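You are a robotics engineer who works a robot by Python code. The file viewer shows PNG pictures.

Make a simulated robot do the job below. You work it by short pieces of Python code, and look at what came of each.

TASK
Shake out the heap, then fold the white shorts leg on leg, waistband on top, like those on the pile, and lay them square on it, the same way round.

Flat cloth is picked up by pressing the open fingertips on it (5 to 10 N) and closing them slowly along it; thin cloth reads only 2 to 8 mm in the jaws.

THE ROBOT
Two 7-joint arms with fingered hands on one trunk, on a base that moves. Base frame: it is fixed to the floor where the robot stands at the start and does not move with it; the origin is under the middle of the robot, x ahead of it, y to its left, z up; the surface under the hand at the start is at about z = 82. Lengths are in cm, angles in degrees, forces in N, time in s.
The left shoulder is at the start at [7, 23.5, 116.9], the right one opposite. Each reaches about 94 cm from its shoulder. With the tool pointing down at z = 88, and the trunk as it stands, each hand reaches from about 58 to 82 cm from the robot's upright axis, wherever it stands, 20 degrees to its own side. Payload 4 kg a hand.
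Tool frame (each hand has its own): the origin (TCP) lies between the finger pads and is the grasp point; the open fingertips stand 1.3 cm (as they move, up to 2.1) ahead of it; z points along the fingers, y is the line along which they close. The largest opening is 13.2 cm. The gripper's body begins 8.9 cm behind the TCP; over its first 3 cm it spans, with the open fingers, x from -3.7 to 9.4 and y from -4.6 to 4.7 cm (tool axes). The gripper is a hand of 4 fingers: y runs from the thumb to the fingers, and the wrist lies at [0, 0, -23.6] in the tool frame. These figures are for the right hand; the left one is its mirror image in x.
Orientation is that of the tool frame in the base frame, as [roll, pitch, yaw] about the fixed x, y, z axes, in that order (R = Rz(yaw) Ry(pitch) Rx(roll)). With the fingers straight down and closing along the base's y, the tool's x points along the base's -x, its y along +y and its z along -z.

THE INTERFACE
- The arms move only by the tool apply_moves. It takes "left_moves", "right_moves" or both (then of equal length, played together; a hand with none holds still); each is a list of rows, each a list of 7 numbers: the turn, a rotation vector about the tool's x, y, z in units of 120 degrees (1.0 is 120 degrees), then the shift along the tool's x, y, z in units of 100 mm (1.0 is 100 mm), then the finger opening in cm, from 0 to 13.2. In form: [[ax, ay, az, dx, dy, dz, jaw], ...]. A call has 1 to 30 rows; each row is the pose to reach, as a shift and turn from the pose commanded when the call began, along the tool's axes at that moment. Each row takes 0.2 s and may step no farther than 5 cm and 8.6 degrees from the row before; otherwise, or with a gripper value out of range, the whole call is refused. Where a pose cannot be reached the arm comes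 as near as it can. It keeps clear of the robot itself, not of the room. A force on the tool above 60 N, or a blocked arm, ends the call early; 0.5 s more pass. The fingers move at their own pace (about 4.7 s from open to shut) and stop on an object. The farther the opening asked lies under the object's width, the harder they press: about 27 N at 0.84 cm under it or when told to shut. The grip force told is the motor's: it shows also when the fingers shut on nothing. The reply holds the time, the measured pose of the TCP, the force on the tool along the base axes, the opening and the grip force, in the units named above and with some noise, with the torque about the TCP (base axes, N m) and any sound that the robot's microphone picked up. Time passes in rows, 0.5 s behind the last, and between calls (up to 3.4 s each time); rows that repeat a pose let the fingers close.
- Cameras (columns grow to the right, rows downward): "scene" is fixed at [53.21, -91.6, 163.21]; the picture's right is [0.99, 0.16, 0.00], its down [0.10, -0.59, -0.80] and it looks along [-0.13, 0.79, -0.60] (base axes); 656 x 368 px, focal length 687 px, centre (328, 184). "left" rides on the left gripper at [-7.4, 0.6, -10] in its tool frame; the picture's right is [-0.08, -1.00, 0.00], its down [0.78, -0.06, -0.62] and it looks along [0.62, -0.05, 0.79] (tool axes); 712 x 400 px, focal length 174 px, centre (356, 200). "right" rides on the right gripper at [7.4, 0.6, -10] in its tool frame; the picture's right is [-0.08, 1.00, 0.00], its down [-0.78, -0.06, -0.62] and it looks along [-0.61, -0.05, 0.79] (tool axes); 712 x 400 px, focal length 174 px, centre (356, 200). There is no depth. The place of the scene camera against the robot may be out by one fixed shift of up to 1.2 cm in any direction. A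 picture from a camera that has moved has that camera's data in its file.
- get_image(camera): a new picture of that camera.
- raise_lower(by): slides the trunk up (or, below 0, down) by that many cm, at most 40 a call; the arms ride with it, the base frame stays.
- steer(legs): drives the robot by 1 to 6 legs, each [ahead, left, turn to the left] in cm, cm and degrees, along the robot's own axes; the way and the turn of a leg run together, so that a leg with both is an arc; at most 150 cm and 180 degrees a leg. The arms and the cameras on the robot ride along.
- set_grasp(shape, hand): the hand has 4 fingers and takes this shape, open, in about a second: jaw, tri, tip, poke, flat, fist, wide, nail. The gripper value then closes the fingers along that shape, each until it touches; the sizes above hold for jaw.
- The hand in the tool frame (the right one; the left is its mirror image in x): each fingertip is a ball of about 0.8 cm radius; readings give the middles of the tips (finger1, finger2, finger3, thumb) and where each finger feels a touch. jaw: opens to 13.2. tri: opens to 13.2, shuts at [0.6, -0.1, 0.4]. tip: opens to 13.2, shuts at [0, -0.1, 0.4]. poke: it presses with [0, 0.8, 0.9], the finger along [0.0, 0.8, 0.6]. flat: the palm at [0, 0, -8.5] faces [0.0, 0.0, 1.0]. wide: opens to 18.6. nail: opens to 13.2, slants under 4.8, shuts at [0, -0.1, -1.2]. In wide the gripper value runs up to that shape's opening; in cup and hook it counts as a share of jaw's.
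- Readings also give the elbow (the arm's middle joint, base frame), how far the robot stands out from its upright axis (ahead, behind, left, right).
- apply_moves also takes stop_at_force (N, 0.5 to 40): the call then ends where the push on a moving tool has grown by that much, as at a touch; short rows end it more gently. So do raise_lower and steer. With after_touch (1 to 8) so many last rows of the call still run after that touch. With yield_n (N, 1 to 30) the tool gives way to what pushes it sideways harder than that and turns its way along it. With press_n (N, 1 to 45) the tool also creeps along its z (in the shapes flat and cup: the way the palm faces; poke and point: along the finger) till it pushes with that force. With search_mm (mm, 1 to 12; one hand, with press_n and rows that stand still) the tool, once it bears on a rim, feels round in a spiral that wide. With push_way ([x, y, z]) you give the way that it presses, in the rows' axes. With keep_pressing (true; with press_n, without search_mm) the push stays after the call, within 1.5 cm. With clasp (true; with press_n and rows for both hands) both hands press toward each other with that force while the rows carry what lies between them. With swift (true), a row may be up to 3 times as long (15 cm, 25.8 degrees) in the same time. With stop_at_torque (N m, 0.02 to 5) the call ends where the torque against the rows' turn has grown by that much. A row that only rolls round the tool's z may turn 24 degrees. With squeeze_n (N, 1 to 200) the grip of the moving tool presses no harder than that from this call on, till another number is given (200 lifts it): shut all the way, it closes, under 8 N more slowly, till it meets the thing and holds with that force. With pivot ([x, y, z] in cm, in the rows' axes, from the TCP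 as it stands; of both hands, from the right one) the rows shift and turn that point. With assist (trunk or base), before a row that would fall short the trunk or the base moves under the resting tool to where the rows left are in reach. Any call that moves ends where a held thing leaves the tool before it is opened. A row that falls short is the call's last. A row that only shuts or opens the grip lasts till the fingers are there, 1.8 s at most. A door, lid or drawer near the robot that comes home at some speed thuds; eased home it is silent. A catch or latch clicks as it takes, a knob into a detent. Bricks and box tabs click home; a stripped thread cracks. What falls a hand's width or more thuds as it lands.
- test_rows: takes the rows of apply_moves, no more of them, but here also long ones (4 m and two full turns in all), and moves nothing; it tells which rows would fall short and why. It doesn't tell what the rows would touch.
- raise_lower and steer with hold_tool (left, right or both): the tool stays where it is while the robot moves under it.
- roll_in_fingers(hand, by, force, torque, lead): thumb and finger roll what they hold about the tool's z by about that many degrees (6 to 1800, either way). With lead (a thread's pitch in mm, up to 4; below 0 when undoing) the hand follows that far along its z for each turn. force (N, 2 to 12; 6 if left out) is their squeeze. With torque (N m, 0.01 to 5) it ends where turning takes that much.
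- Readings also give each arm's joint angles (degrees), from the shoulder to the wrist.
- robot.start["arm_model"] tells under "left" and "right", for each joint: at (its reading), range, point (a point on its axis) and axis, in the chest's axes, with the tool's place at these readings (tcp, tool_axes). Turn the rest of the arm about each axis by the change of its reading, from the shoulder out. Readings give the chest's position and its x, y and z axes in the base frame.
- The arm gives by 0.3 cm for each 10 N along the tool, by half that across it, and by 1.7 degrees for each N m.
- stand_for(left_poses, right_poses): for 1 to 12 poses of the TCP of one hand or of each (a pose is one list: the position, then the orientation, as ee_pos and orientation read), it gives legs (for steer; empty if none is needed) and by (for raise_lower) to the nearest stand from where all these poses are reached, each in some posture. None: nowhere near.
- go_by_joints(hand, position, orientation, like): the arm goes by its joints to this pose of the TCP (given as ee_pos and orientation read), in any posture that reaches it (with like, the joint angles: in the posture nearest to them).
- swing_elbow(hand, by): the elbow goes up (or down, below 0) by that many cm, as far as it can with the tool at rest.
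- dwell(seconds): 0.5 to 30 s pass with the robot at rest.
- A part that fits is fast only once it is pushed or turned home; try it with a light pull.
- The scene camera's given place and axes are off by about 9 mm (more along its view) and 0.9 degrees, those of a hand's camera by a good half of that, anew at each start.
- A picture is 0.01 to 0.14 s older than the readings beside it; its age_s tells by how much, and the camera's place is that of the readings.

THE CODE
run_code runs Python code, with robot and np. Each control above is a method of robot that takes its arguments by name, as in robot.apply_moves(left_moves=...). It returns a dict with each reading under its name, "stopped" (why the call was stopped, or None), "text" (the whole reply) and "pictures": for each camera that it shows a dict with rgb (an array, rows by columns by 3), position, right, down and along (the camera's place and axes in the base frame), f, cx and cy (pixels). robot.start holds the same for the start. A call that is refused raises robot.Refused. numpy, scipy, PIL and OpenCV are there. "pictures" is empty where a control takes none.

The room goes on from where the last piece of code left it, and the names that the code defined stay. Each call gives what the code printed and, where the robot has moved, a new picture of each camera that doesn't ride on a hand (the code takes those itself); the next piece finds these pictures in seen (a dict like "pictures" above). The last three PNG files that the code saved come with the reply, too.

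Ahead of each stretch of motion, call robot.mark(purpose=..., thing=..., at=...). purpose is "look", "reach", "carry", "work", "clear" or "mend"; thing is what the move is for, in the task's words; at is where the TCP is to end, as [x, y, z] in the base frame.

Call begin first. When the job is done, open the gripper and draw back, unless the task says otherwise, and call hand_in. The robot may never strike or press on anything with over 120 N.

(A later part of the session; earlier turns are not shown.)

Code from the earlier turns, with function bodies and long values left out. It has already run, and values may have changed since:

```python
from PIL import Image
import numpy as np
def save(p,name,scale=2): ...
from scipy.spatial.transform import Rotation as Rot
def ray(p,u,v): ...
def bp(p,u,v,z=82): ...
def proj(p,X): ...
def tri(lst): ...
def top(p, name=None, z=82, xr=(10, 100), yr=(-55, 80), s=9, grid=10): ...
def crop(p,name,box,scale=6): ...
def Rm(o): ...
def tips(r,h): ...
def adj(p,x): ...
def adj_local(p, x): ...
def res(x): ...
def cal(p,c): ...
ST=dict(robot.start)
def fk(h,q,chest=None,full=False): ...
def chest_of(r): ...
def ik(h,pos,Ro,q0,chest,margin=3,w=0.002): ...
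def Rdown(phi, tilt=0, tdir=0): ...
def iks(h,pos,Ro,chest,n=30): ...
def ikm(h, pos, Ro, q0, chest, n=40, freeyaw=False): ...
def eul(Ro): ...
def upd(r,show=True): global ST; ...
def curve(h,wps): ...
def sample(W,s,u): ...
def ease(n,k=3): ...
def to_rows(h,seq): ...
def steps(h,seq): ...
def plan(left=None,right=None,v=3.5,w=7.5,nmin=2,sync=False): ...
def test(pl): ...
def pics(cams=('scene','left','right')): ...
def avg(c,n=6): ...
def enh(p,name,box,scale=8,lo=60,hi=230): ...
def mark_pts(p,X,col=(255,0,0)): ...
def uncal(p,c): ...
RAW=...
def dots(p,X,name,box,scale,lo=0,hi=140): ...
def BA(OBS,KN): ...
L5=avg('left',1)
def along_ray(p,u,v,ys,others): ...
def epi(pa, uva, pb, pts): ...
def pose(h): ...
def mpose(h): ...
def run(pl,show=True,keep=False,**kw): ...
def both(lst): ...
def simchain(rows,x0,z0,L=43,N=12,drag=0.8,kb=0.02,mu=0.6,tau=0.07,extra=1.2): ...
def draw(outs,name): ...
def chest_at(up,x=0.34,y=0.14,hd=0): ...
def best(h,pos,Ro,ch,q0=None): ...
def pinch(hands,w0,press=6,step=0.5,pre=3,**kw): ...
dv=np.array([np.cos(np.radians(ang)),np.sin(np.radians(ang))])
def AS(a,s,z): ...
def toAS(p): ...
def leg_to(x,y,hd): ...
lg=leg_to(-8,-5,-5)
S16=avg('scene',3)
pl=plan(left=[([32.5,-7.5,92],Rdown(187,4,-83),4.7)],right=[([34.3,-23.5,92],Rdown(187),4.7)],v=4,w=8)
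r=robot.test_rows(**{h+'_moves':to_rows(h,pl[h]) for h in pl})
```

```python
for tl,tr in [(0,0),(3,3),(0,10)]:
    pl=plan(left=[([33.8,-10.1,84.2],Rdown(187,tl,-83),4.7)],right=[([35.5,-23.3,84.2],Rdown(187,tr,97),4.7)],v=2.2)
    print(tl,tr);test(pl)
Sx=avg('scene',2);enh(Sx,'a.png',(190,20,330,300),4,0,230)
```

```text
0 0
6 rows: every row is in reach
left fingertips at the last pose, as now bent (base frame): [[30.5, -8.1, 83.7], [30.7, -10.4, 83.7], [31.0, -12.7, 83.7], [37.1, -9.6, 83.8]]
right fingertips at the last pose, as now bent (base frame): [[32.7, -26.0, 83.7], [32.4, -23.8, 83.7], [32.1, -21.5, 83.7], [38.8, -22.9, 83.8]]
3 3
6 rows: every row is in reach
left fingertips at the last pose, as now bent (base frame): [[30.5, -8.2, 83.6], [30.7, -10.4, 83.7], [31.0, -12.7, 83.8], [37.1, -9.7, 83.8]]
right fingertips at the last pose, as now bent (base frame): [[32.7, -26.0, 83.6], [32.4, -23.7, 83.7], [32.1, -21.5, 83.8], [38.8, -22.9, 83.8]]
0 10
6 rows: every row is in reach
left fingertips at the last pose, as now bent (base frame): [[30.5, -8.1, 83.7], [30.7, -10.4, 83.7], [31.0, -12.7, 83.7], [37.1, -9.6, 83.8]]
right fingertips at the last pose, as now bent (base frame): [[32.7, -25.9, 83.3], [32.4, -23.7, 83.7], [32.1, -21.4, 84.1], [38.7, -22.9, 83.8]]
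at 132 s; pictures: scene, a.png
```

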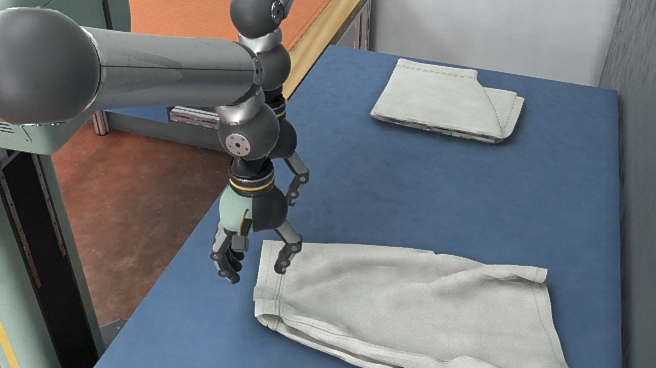

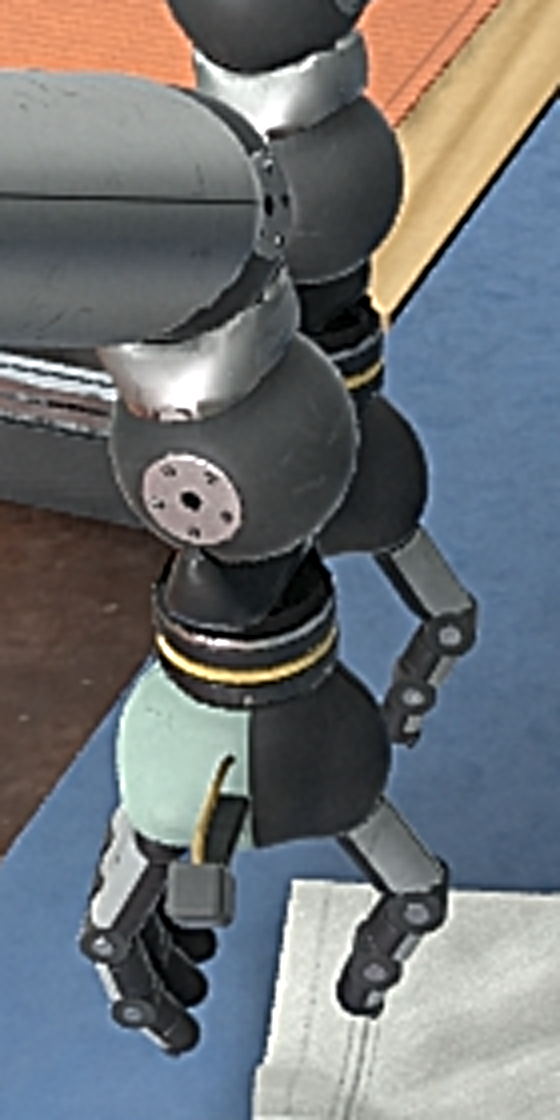

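```python
pl=plan(left=[([33.8,-10.1,87],Rdown(187,4,-32),4.7),([33.8,-10.1,83.9],Rdown(187,4,-32),4.7)],right=[([35.5,-23.3,87],Rdown(187,4,46),4.7),([35.5,-23.3,83.9],Rdown(187,4,46),4.7)],v=2.2,sync=True)
run(pl)
Ra=avg('right',1);La=avg('left',1)
def two(Ra,La,name,box=(250,80,470,270),sc=3):
    enh(La,'t1.png',box,sc,0,200);enh(Ra,'t2.png',box,sc,10,220)
    Image.fromarray(np.hstack([np.array(Image.open('t1.png')),np.array(Image.open('t2.png'))])).save(name)
    import os;os.remove('t1.png');os.remove('t2.png')
two(Ra,La,'a.png')
if not ST['stopped']:
    pinch(['left','right'],4.7,press=7,squeeze_n=18)
    Ra=avg('right',1);La=avg('left',1);two(Ra,La,'b.png',(270,110,450,260),4)
```

```text
t 133.7 stopped None
  left [33.81, -10.07, 83.88] [-176.9, -2.3, -83.0] F [0.1, 0.1, 0.8] w 4.66 g 0.0 q [99.6, 8.4, -111.1, 110.8, -67.4, -1.8, 23.1]
  right [35.46, -23.43, 83.84] [-177.0, 2.3, -82.8] F [0.5, -0.1, 0.7] w 4.59 g 0.1 q [109.0, 32.0, -125.9, 120.0, -57.1, -0.5, -18.8]
  > left joints allow a turn about the tool's z of: [210.0, -150.0]
  > right joints allow a turn about the tool's z of: [190.0, -160.0]
  > robot x, y, heading: [-7.62, -5.03, -5.0]
t 139.1 stopped None
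  left [33.92, -10.1, 83.52] [-176.8, -2.4, -83.0] F [1.8, -0.9, 7.0] w 0.99 g 18.2 q [99.1, 8.3, -111.3, 110.3, -67.2, -2.3, 22.7]
  right [35.56, -23.22, 83.42] [-176.7, 2.4, -82.8] F [1.1, 1.2, 6.0] w 1.15 g 17.9 q [108.3, 31.8, -126.0, 119.5, -56.7, -1.2, -19.0]
  > left joints allow a turn about the tool's z of: [210.0, -150.0]
  > right joints allow a turn about the tool's z of: [190.0, -160.0]
  > robot x, y, heading: [-7.61, -5.03, -5.0]
left [[-2.3, 0.39, 0.23], [0.0, 1.33, 0.4], [2.33, 0.81, 0.24], [0.04, -0.56, -0.01]]
right [[2.34, 0.66, 0.25], [-0.04, 1.34, 0.39], [-2.33, 0.9, 0.3], [0.1, -0.83, -0.01]]
at 139 s; pictures: scene, a.png, b.png
```

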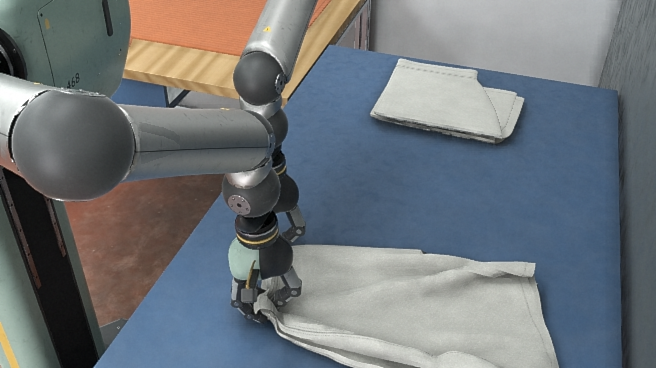

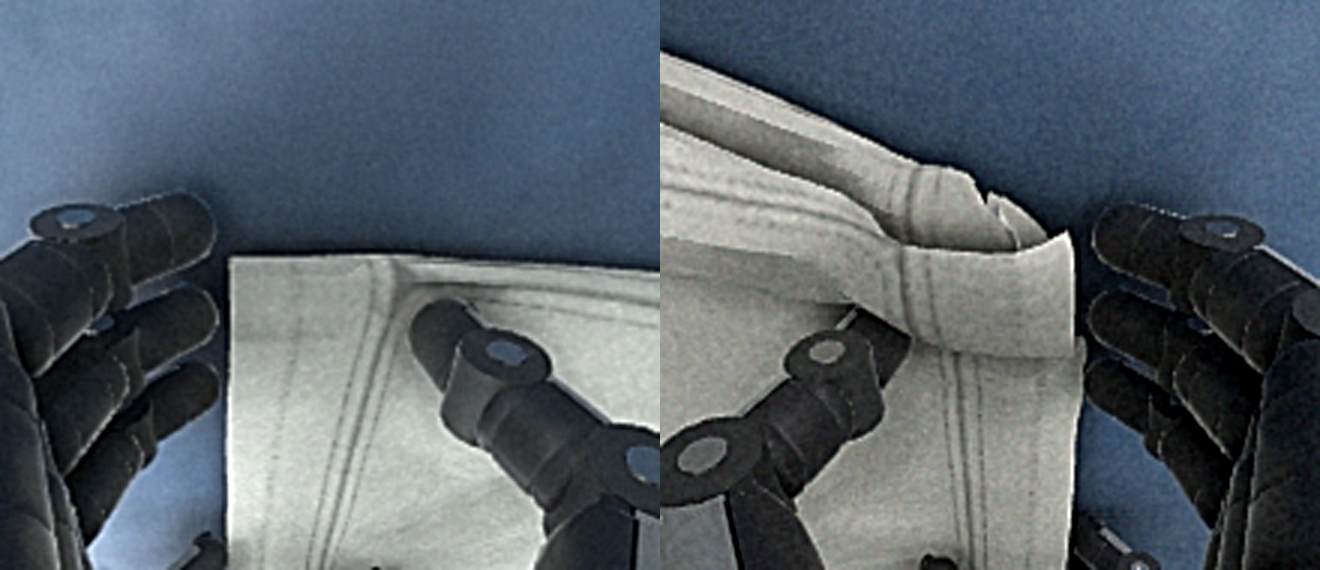

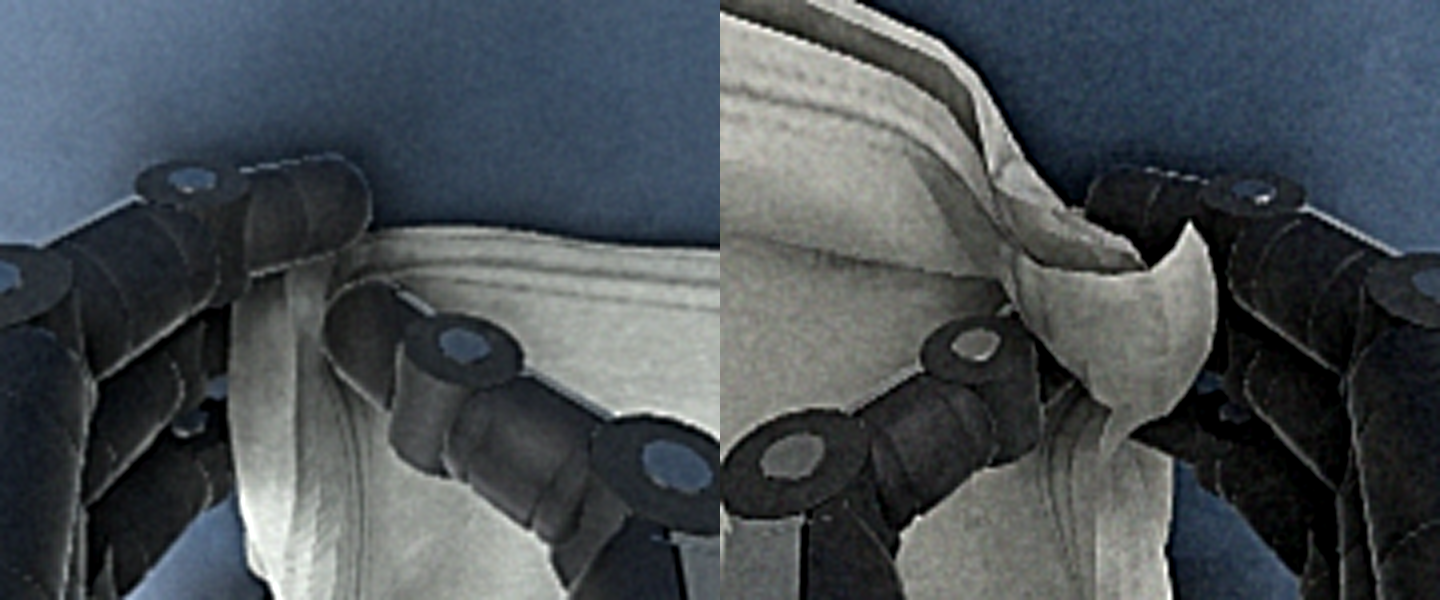

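```python
pL,RL=pose('left');pR,RR=pose('right');d3=np.r_[dv,0]
robot.mark(purpose='work',thing='draw the white shorts back for the cross fold',at=[float(a) for a in pL-8.5*d3+[0,0,3]])
pl=plan(left=[(pL-1.5*d3+[0,0,2],RL,0),(pL-8.5*d3+[0,0,3],RL,0)],right=[(pR-1.5*d3+[0,0,2],RR,0),(pR-8.5*d3+[0,0,3],RR,0)],v=1.8,sync=True)
r=robot.test_rows(**{h+'_moves':to_rows(h,pl[h]) for h in pl});print(len(pl['right']),r['text'][:30])
if 'every row is in reach' in r['text']:
    run(pl)
    S17=avg('scene',2);top(S17,'a.png',z=83.2,xr=(15,85),yr=(-40,10),s=14,grid=5)
    Ra=avg('right',1);La=avg('left',1);save(Ra,'right.png');save(La,'left.png')
```

```text
9 every row is in reach
left fin
t 141.4 stopped None
  left [25.43, -11.09, 86.22] [-176.9, -2.2, -83.0] F [0.6, -1.8, -0.2] w 0.02 g 17.7 q [100.5, 3.4, -105.7, 122.7, -72.0, -3.2, 40.1]
  right [27.07, -24.28, 86.19] [-177.0, 2.4, -82.8] F [0.8, 1.7, 0.1] w 0.94 g 18.1 q [113.0, 37.6, -125.4, 137.5, -60.0, -5.2, -8.6]
  > left joints allow a turn about the tool's z of: [220.0, -130.0]
  > right joints allow a turn about the tool's z of: [180.0, -160.0]
  > robot x, y, heading: [-7.62, -5.03, -5.0]
at 141 s; pictures: scene, a.png, right.png, left.png
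```

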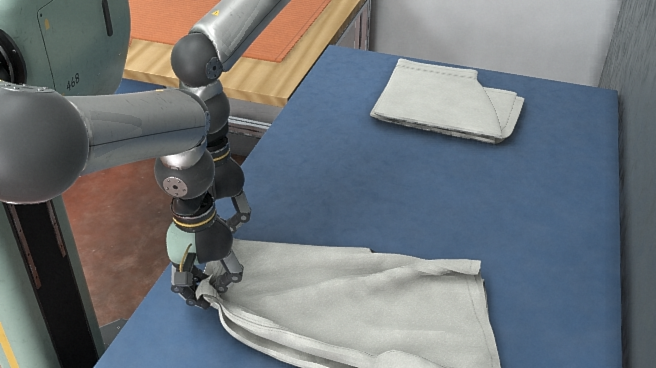

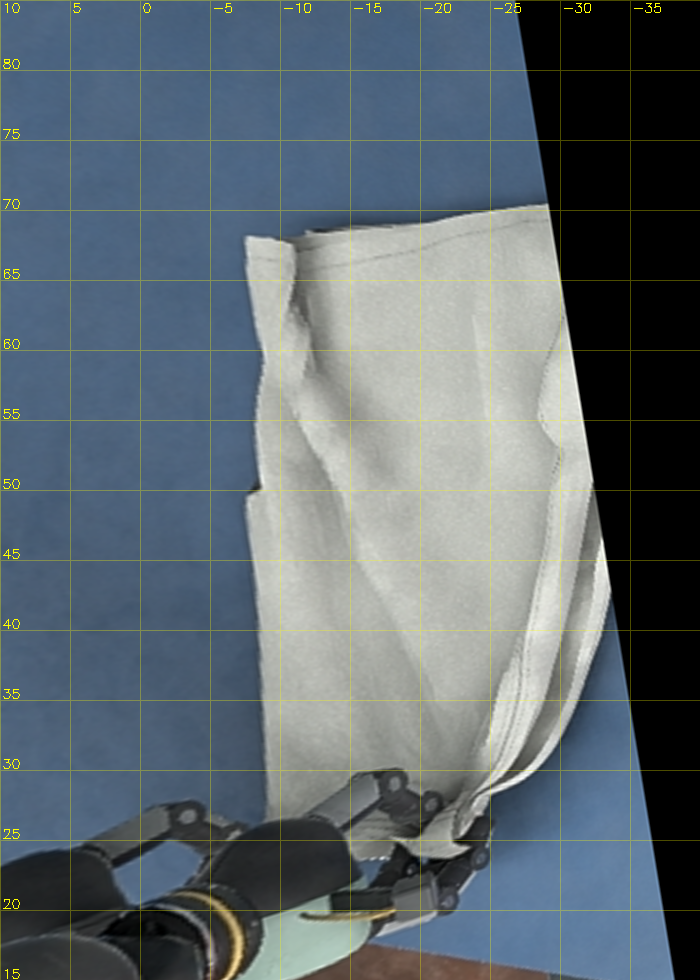

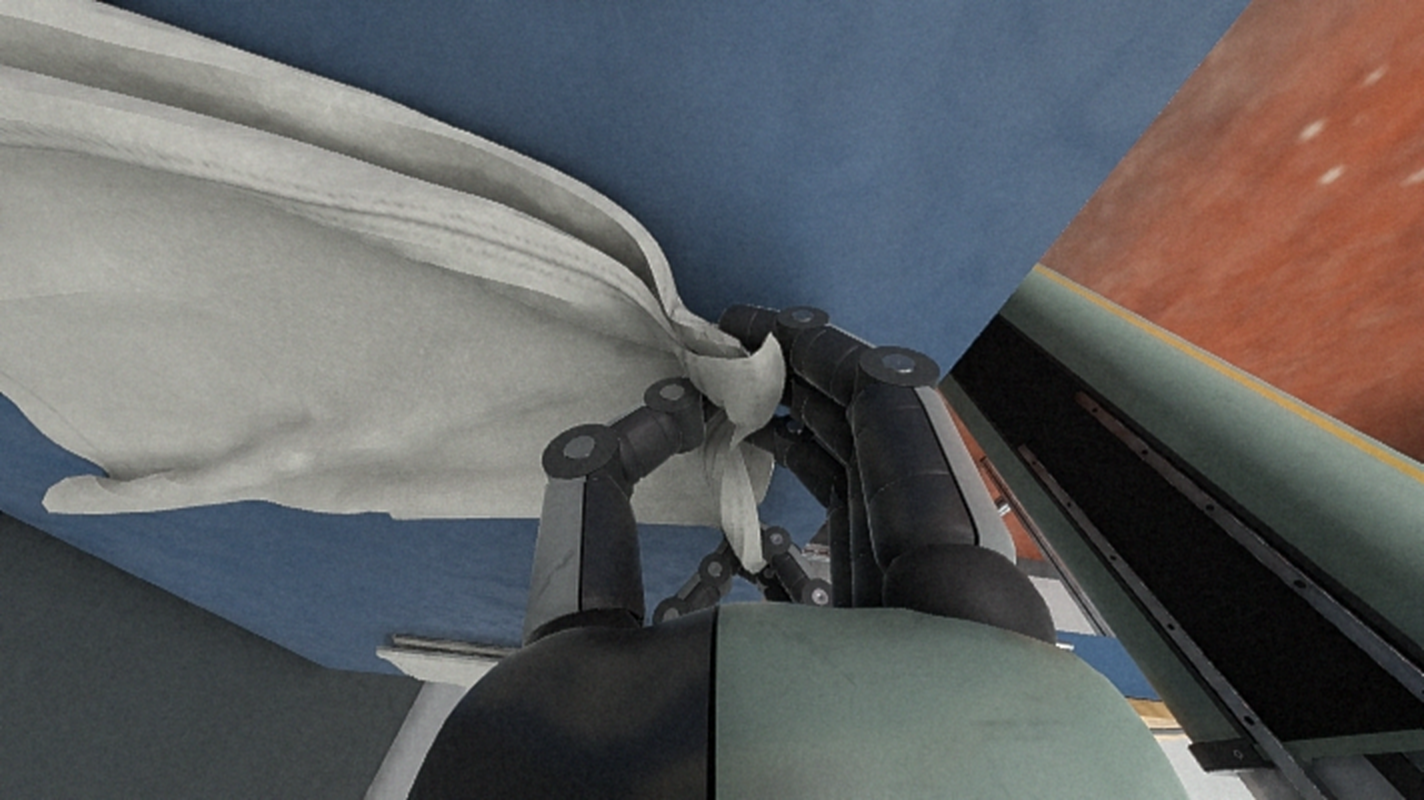

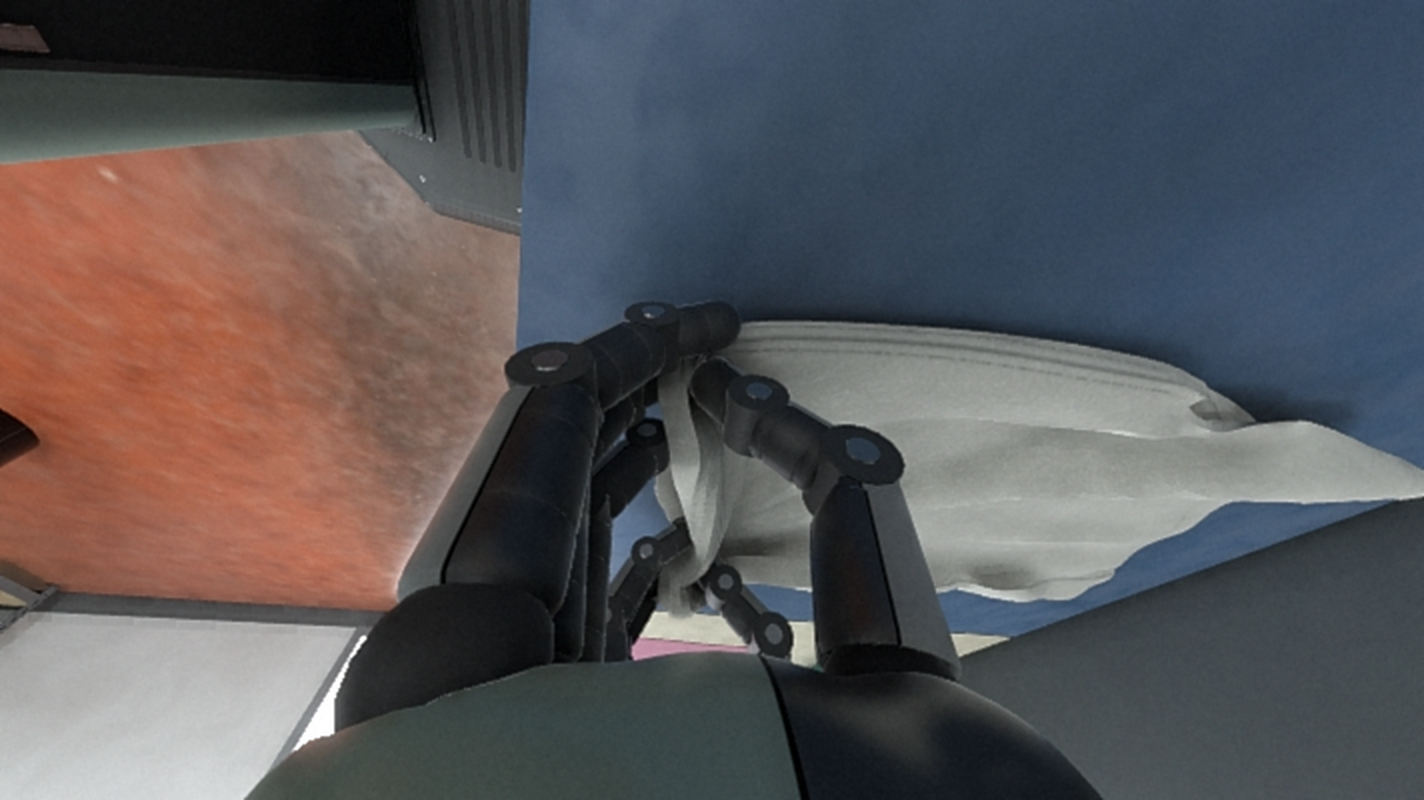

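```python
Ra=avg('right',4);La=avg('left',4);S17=avg('scene',4)
enh(La,'a.png',(290,140,410,320),6,0,170);enh(Ra,'b.png',(320,130,430,300),6,10,220);enh(S17,'c.png',(160,220,280,345),8,10,255)
print(ST['left_fingertips'],ST['right_fingertips'])
```

```text
[[-2.27, -0.12, 0.11], [-0.06, 1.4, 0.69], [2.38, 0.35, 0.32], [0.02, -0.35, 0.02]] [[2.26, 0.59, 0.16], [-0.05, 1.47, 0.47], [-2.34, 0.85, 0.24], [-0.04, -0.67, -0.02]]
at 141 s; pictures: a.png, b.png, c.png
```

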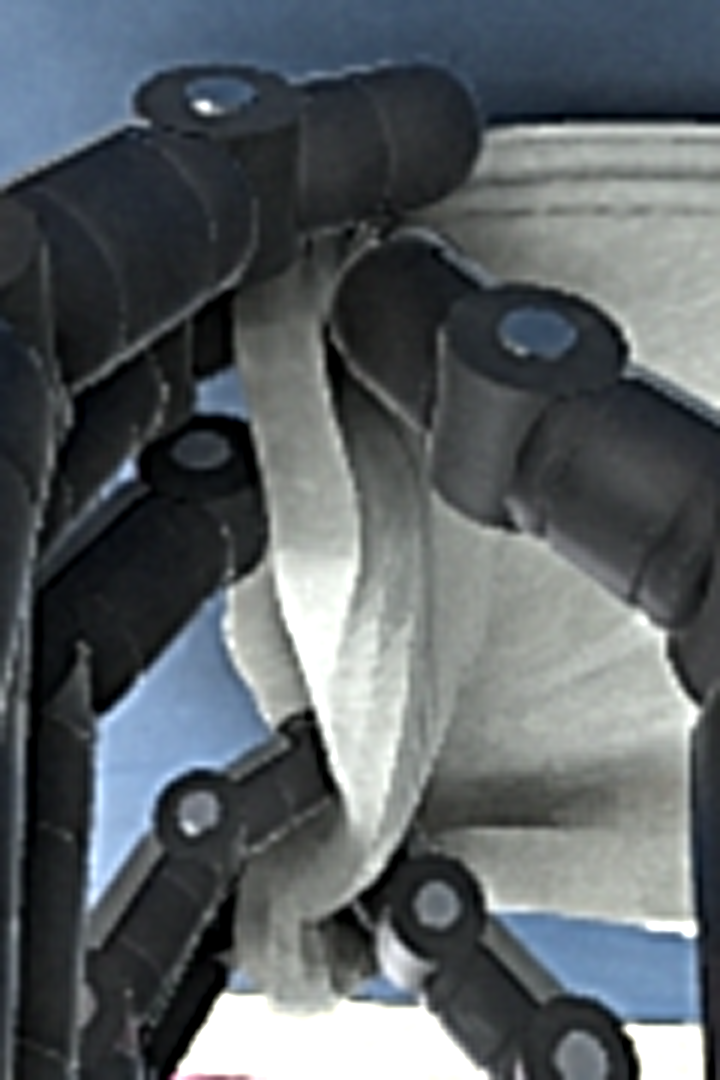

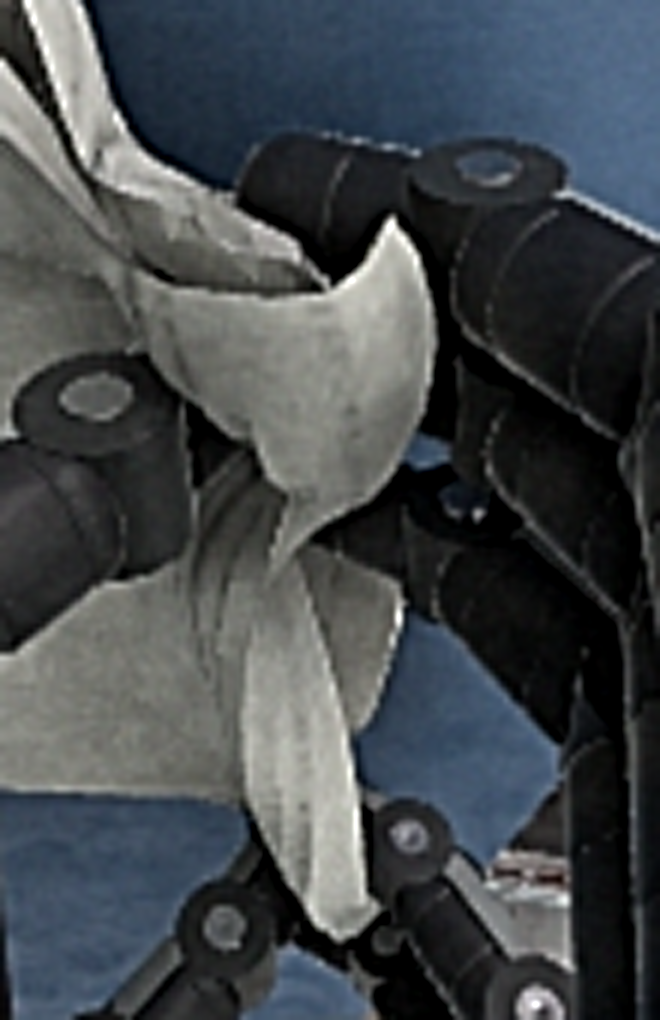

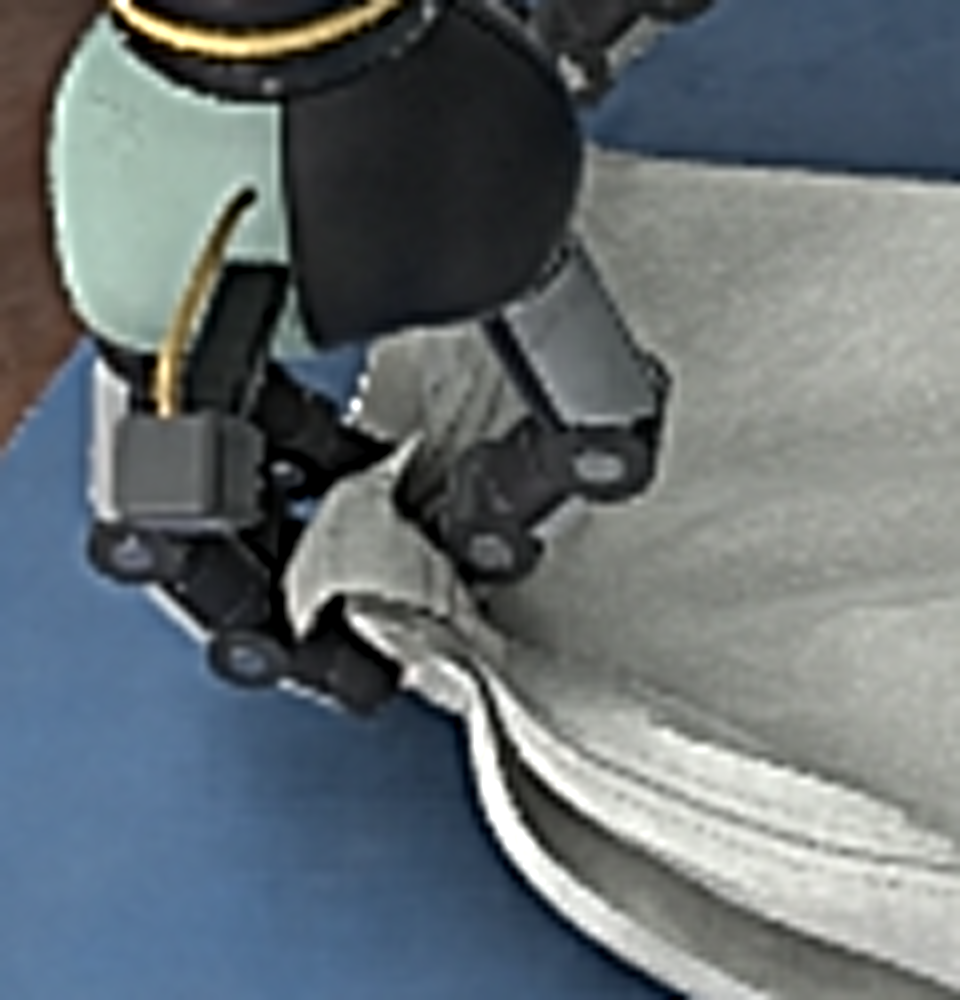

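```python
pL,RL=pose('left');pR,RR=pose('right');a5=np.radians(5);d5=np.array([np.cos(a5),np.sin(a5),0])
RL2=Rdown(186,3,-84);RR2=Rdown(186,3,96)
def arc(p,lst,Rr): return [(np.r_[(p+t*d5)[:2],z],Rr,0) for t,z in lst]
w=[(3,91.5),(9,98),(16,101.5)]
pl=plan(left=arc(pL,w,RL2),right=arc(pR,w,RR2),v=2.6,sync=True)
robot.mark(purpose='work',thing='fold the waistband of the white shorts over onto the legs',at=[71.4,-7.2,86.5])
r=robot.test_rows(**{h+'_moves':to_rows(h,pl[h]) for h in pl});print(len(pl['right']),r['text'][:30])
if 'every row is in reach' in r['text']:
    run(pl,False)
    S17=avg('scene',1);save(S17,'a.png',1)
    x0,y0,h0=ST['robot x, y, heading']
    upd(robot.steer(legs=[leg_to(x0+13*d5[0],y0+13*d5[1],h0)]))
    Ra=avg('right',1);La=avg('left',1);save(Ra,'right.png');save(La,'left.png')
```

```text
12 every row is in reach
left fin
t 146.4 stopped None
  left [54.23, -8.51, 101.43] [-180.0, -3.1, -83.9] F [0.5, -1.9, -0.2] w 0.0 g 18.2 q [120.8, 11.8, -108.5, 99.7, -69.8, 27.0, 9.8]
  right [55.93, -21.68, 101.36] [179.8, 3.0, -83.8] F [-0.1, 1.7, -0.4] w 0.5 g 17.9 q [125.6, 27.3, -119.1, 103.4, -68.8, 29.0, -27.3]
  > robot x, y, heading: [4.98, -3.95, -5.1]
at 147 s; pictures: scene, a.png, right.png, left.png
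```

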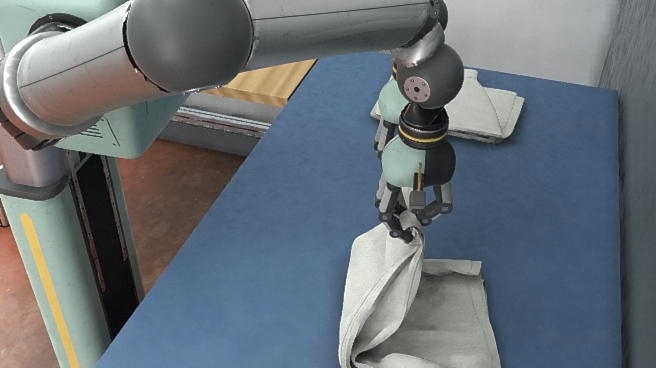

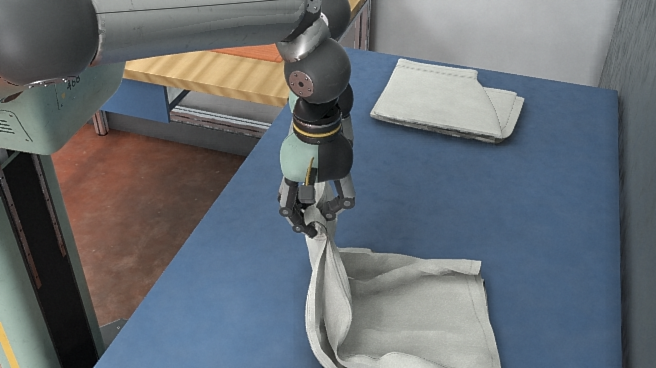

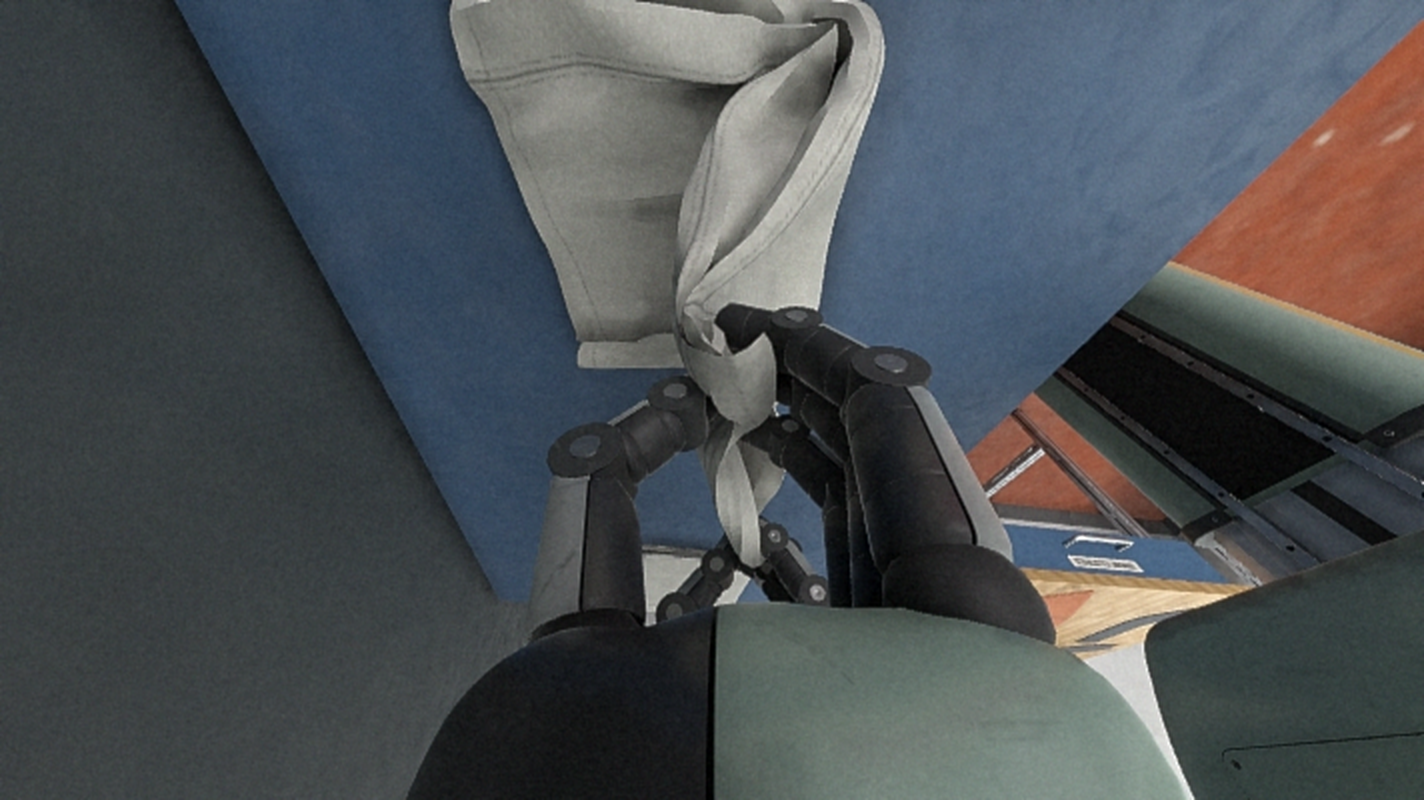

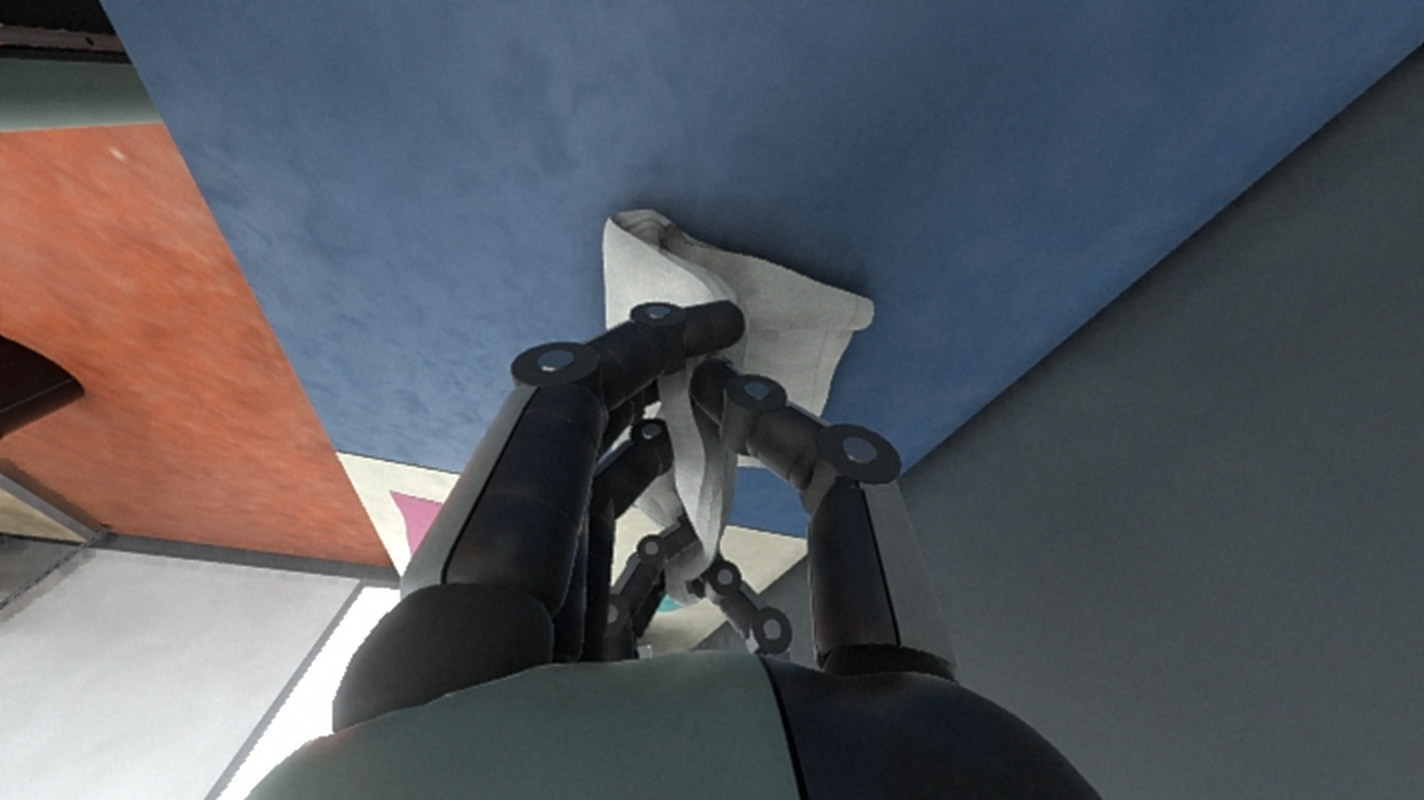

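```python
pL,RL=pose('left');pR,RR=pose('right')
def arc2(p,lst,h): 
    out=[]
    for t,z,tb in lst:
        Rr=Rot.from_rotvec(np.radians(tb)*np.array([-np.sin(a5),np.cos(a5),0])).as_matrix()@(RL2 if h=='left' else RR2)
        out.append((np.r_[(p+t*d5)[:2],z],Rr,0))
    return out
w=[(7,99,3),(13.3,93.5,6),(17,86.8,7)]
pl=plan(left=arc2(pL,w,'left'),right=arc2(pR,w,'right'),v=2.4,sync=True)
print(pl['left'][-1][1][:,2])
r=robot.test_rows(**{h+'_moves':to_rows(h,pl[h]) for h in pl});print(len(pl['right']),r['text'][:300])
if 'every row is in reach' in r['text']:
    run(pl)
    S18=avg('scene',1);Ra=avg('right',1);La=avg('left',1);save(Ra,'right.png');save(La,'left.png')
    a=top(La,None,z=83.5,xr=(40,82),yr=(-40,3),s=14,grid=5);b=top(Ra,None,z=83.5,xr=(40,82),yr=(-40,3),s=14,grid=5)
    Image.fromarray(np.hstack([a,b])).save('b.png')
```

```text
[-0.1 -0.1 -1. ]
14 right hand would fall short: row 12, 13, 14 (row 12: joint 3 at its end (1 is at the shoulder); short by 0.7 cm and 0.0 degrees; another posture of the arm reaches the last pose; with assist the robot looks for a place from which the rows are in reach)
left fingertips at the last pose, as now bent (
at 147 s; pictures: scene
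```

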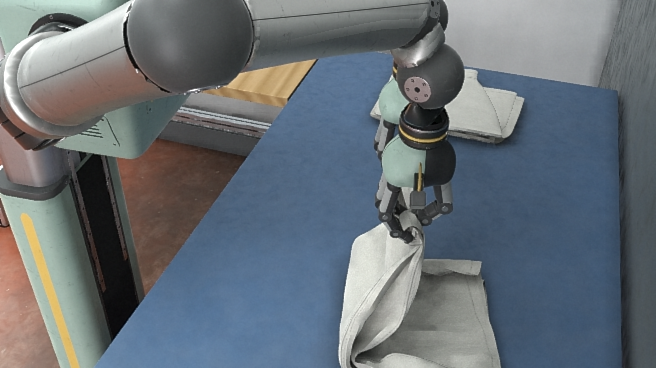

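```python
w=[(7,99,2),(13.3,93.5,2),(17,86.6,1)]
pl=plan(left=arc2(pL,w,'left'),right=arc2(pR,w,'right'),v=2.4,sync=True)
r=robot.test_rows(**{h+'_moves':to_rows(h,pl[h]) for h in pl});print(len(pl['right']),r['text'][:300])
if 'every row is in reach' in r['text']:
    run(pl)
    S18=avg('scene',1);Ra=avg('right',1);La=avg('left',1);save(Ra,'right.png');save(La,'left.png')
    a=top(La,None,z=83.5,xr=(40,82),yr=(-40,3),s=14,grid=5);b=top(Ra,None,z=83.5,xr=(40,82),yr=(-40,3),s=14,grid=5)
    Image.fromarray(np.hstack([a,b])).save('b.png')
```

```text
14 every row is in reach
left fingertips at the last pose, as now bent (base frame): [[71.0, -4.7, 86.5], [69.7, -7.2, 86.0], [71.1, -9.4, 86.5], [71.3, -7.0, 86.6]]
right fingertips at the last pose, as now bent (base frame): [[72.6, -22.6, 86.3], [71.4, -20.4, 86.1], [72.0, -18.0, 86.4], [73.3, -20.2
t 150.3 stopped None
  left [71.15, -7.06, 86.73] [178.9, -3.2, -84.2] F [0.5, -2.4, 0.9] w 0.0 g 18.0 q [101.4, -3.4, -128.8, 52.0, -60.5, 34.4, -18.2]
  right [72.9, -20.1, 86.69] [178.9, 2.7, -84.0] F [-0.4, 2.1, 0.1] w 0.48 g 17.8 q [98.8, -0.8, -131.9, 41.9, -64.8, 39.1, -53.0]
  > left joints allow a turn about the tool's z of: [170.0, -210.0]
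  > right joints allow a turn about the tool's z of: [250.0, -130.0]
  > robot x, y, heading: [4.98, -3.95, -5.1]
at 150 s; pictures: scene, right.png, left.png, b.png
```

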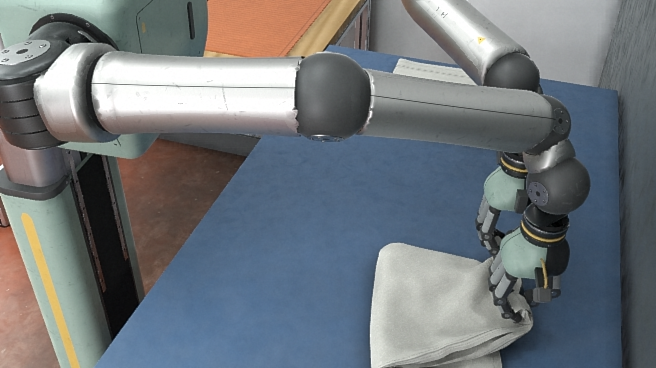

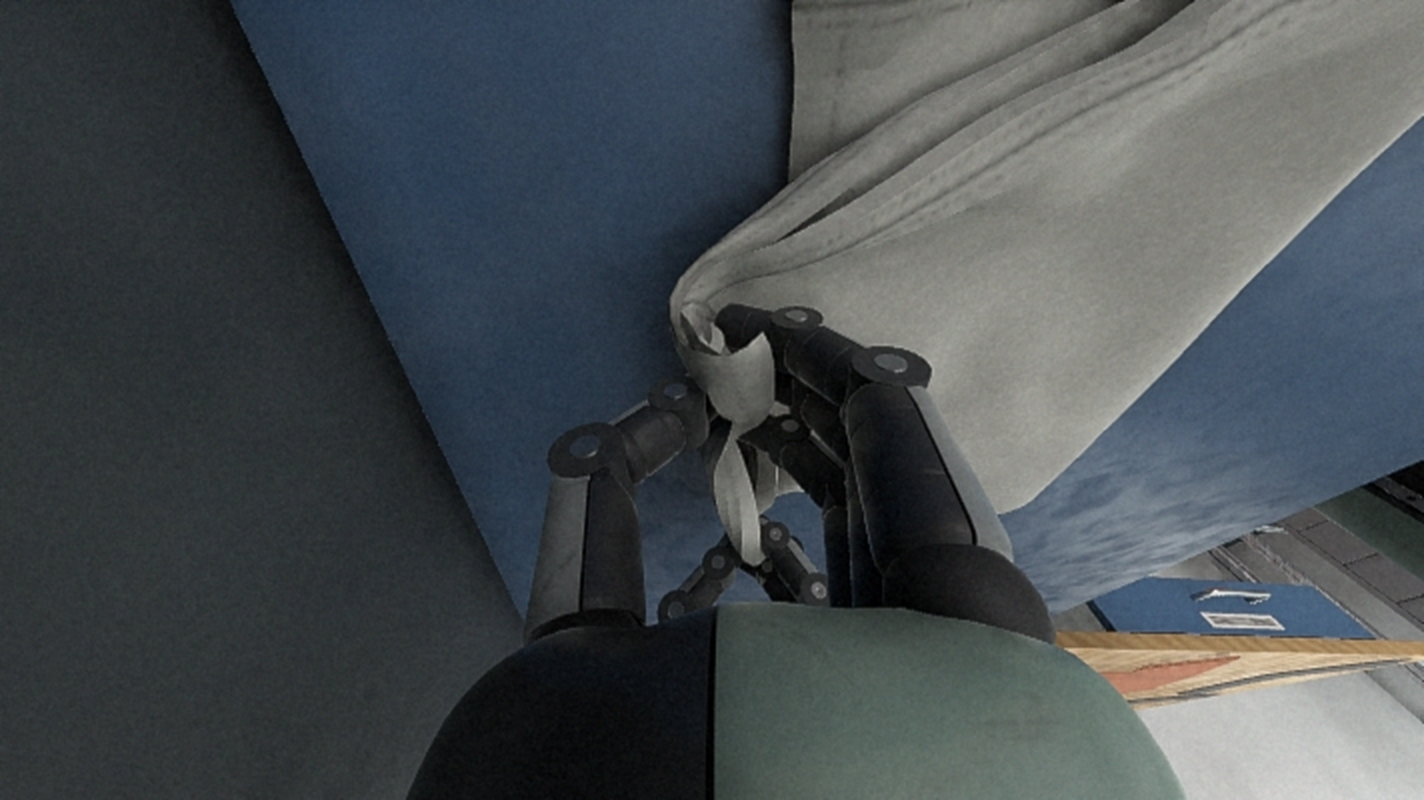

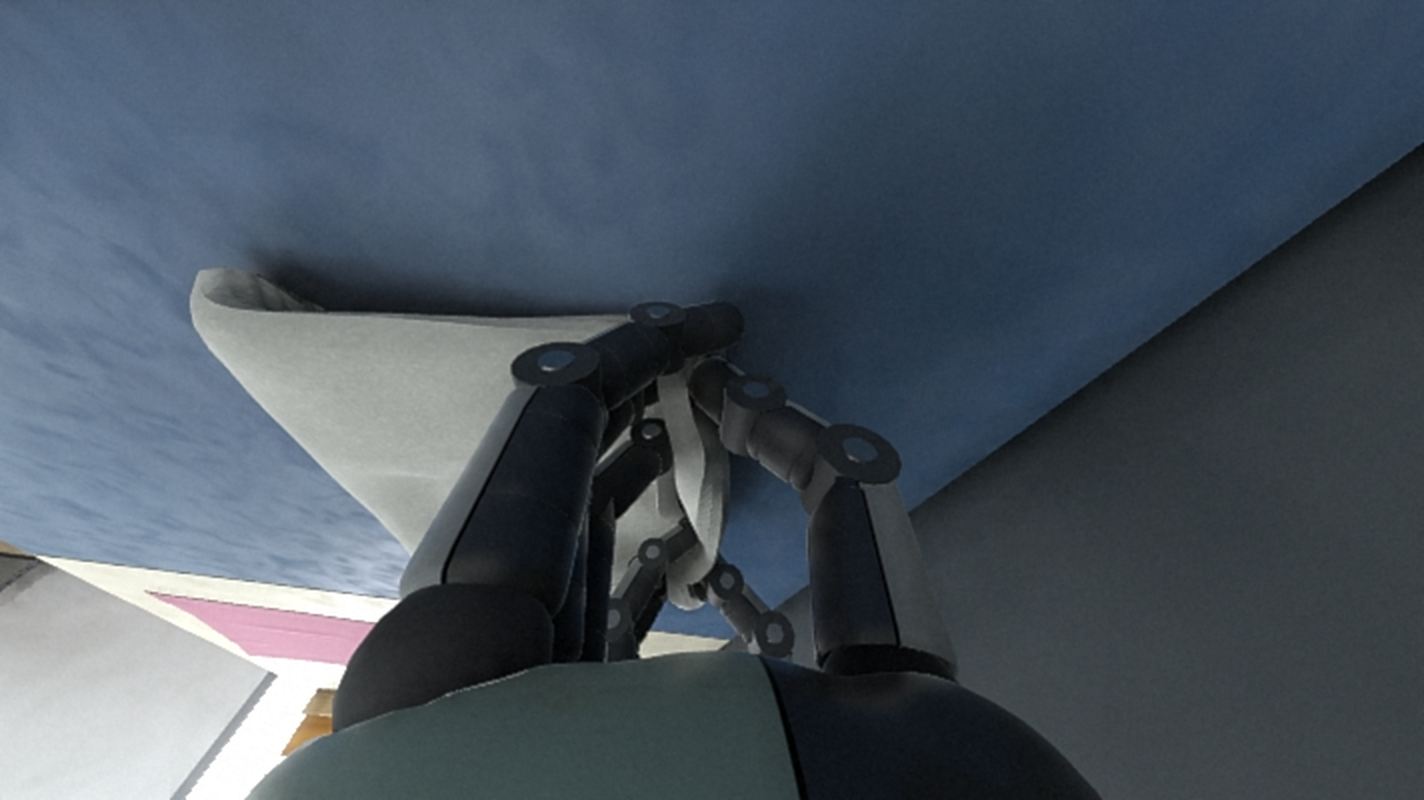

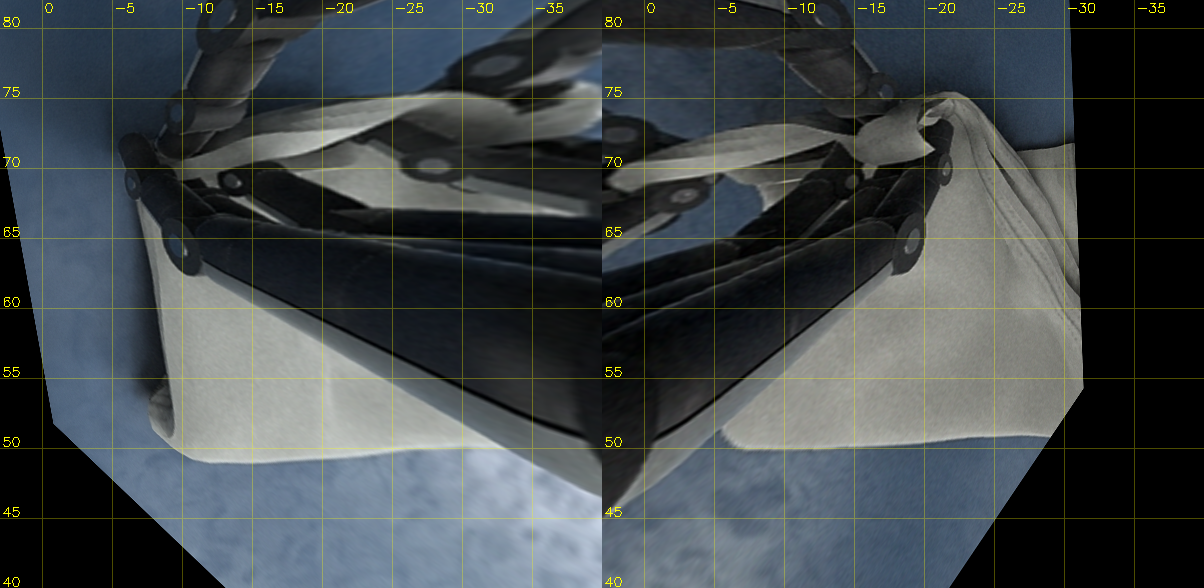

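```python
pL,RL=pose('left');pR,RR=pose('right')
w=[(0,86.3,0,2.6),(1,86,-5,2.6),(2,85.9,-10,2.6),(3,86.4,-14,2.6),(3.5,88,-16,3),(3,91,-16,3.5),(1,94.5,-12,4)]
pl={h:[(a[0],a[1],j) for a,(_,_,_,j) in zip(arc2(p,[x[:3] for x in w],h),w)] for h,p in [('left',pL),('right',pR)]}
r=robot.test_rows(**{h+'_moves':to_rows(h,pl[h]) for h in pl});print(len(pl['right']),r['text'][:300])
if 'every row is in reach' in r['text']:
    robot.mark(purpose='clear',thing='waistband of the white shorts',at=[72,-7,94.5])
    run(pl)
    S18=avg('scene',1);Ra=avg('right',1);La=avg('left',1);save(Ra,'right.png');save(La,'left.png')
    a=top(La,None,z=83.5,xr=(40,82),yr=(-40,3),s=14,grid=5);b=top(Ra,None,z=83.5,xr=(40,82),yr=(-40,3),s=14,grid=5)
    Image.fromarray(np.hstack([a,b])).save('b.png')
```

```text
7 every row is in reach
left fingertips at the last pose, as now bent (base frame): [[72.0, -4.7, 94.3], [70.8, -7.1, 93.5], [72.2, -9.3, 94.4], [72.3, -6.9, 94.4]]
right fingertips at the last pose, as now bent (base frame): [[73.7, -22.5, 94.0], [72.5, -20.3, 93.7], [73.0, -17.9, 94.1], [74.3, -20.1
t 152.7 stopped None
  left [72.01, -6.94, 94.58] [-168.0, -3.2, -84.3] F [-0.6, -0.3, -0.8] w 3.97 g 0.0 q [111.8, 3.4, -122.8, 70.8, -61.0, 19.2, -9.2]
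  right [73.7, -20.15, 94.56] [-167.6, 3.0, -83.3] F [0.6, 0.0, 0.1] w 3.9 g 0.0 q [108.2, 14.6, -118.4, 68.3, -62.4, 18.3, -44.1]
  > left joints allow a turn about the tool's z of: [180.0, -190.0]
  > right joints allow a turn about the tool's z of: [230.0, -140.0]
  > robot x, y, heading: [4.99, -3.95, -5.1]
at 153 s; pictures: scene, right.png, left.png, b.png
```

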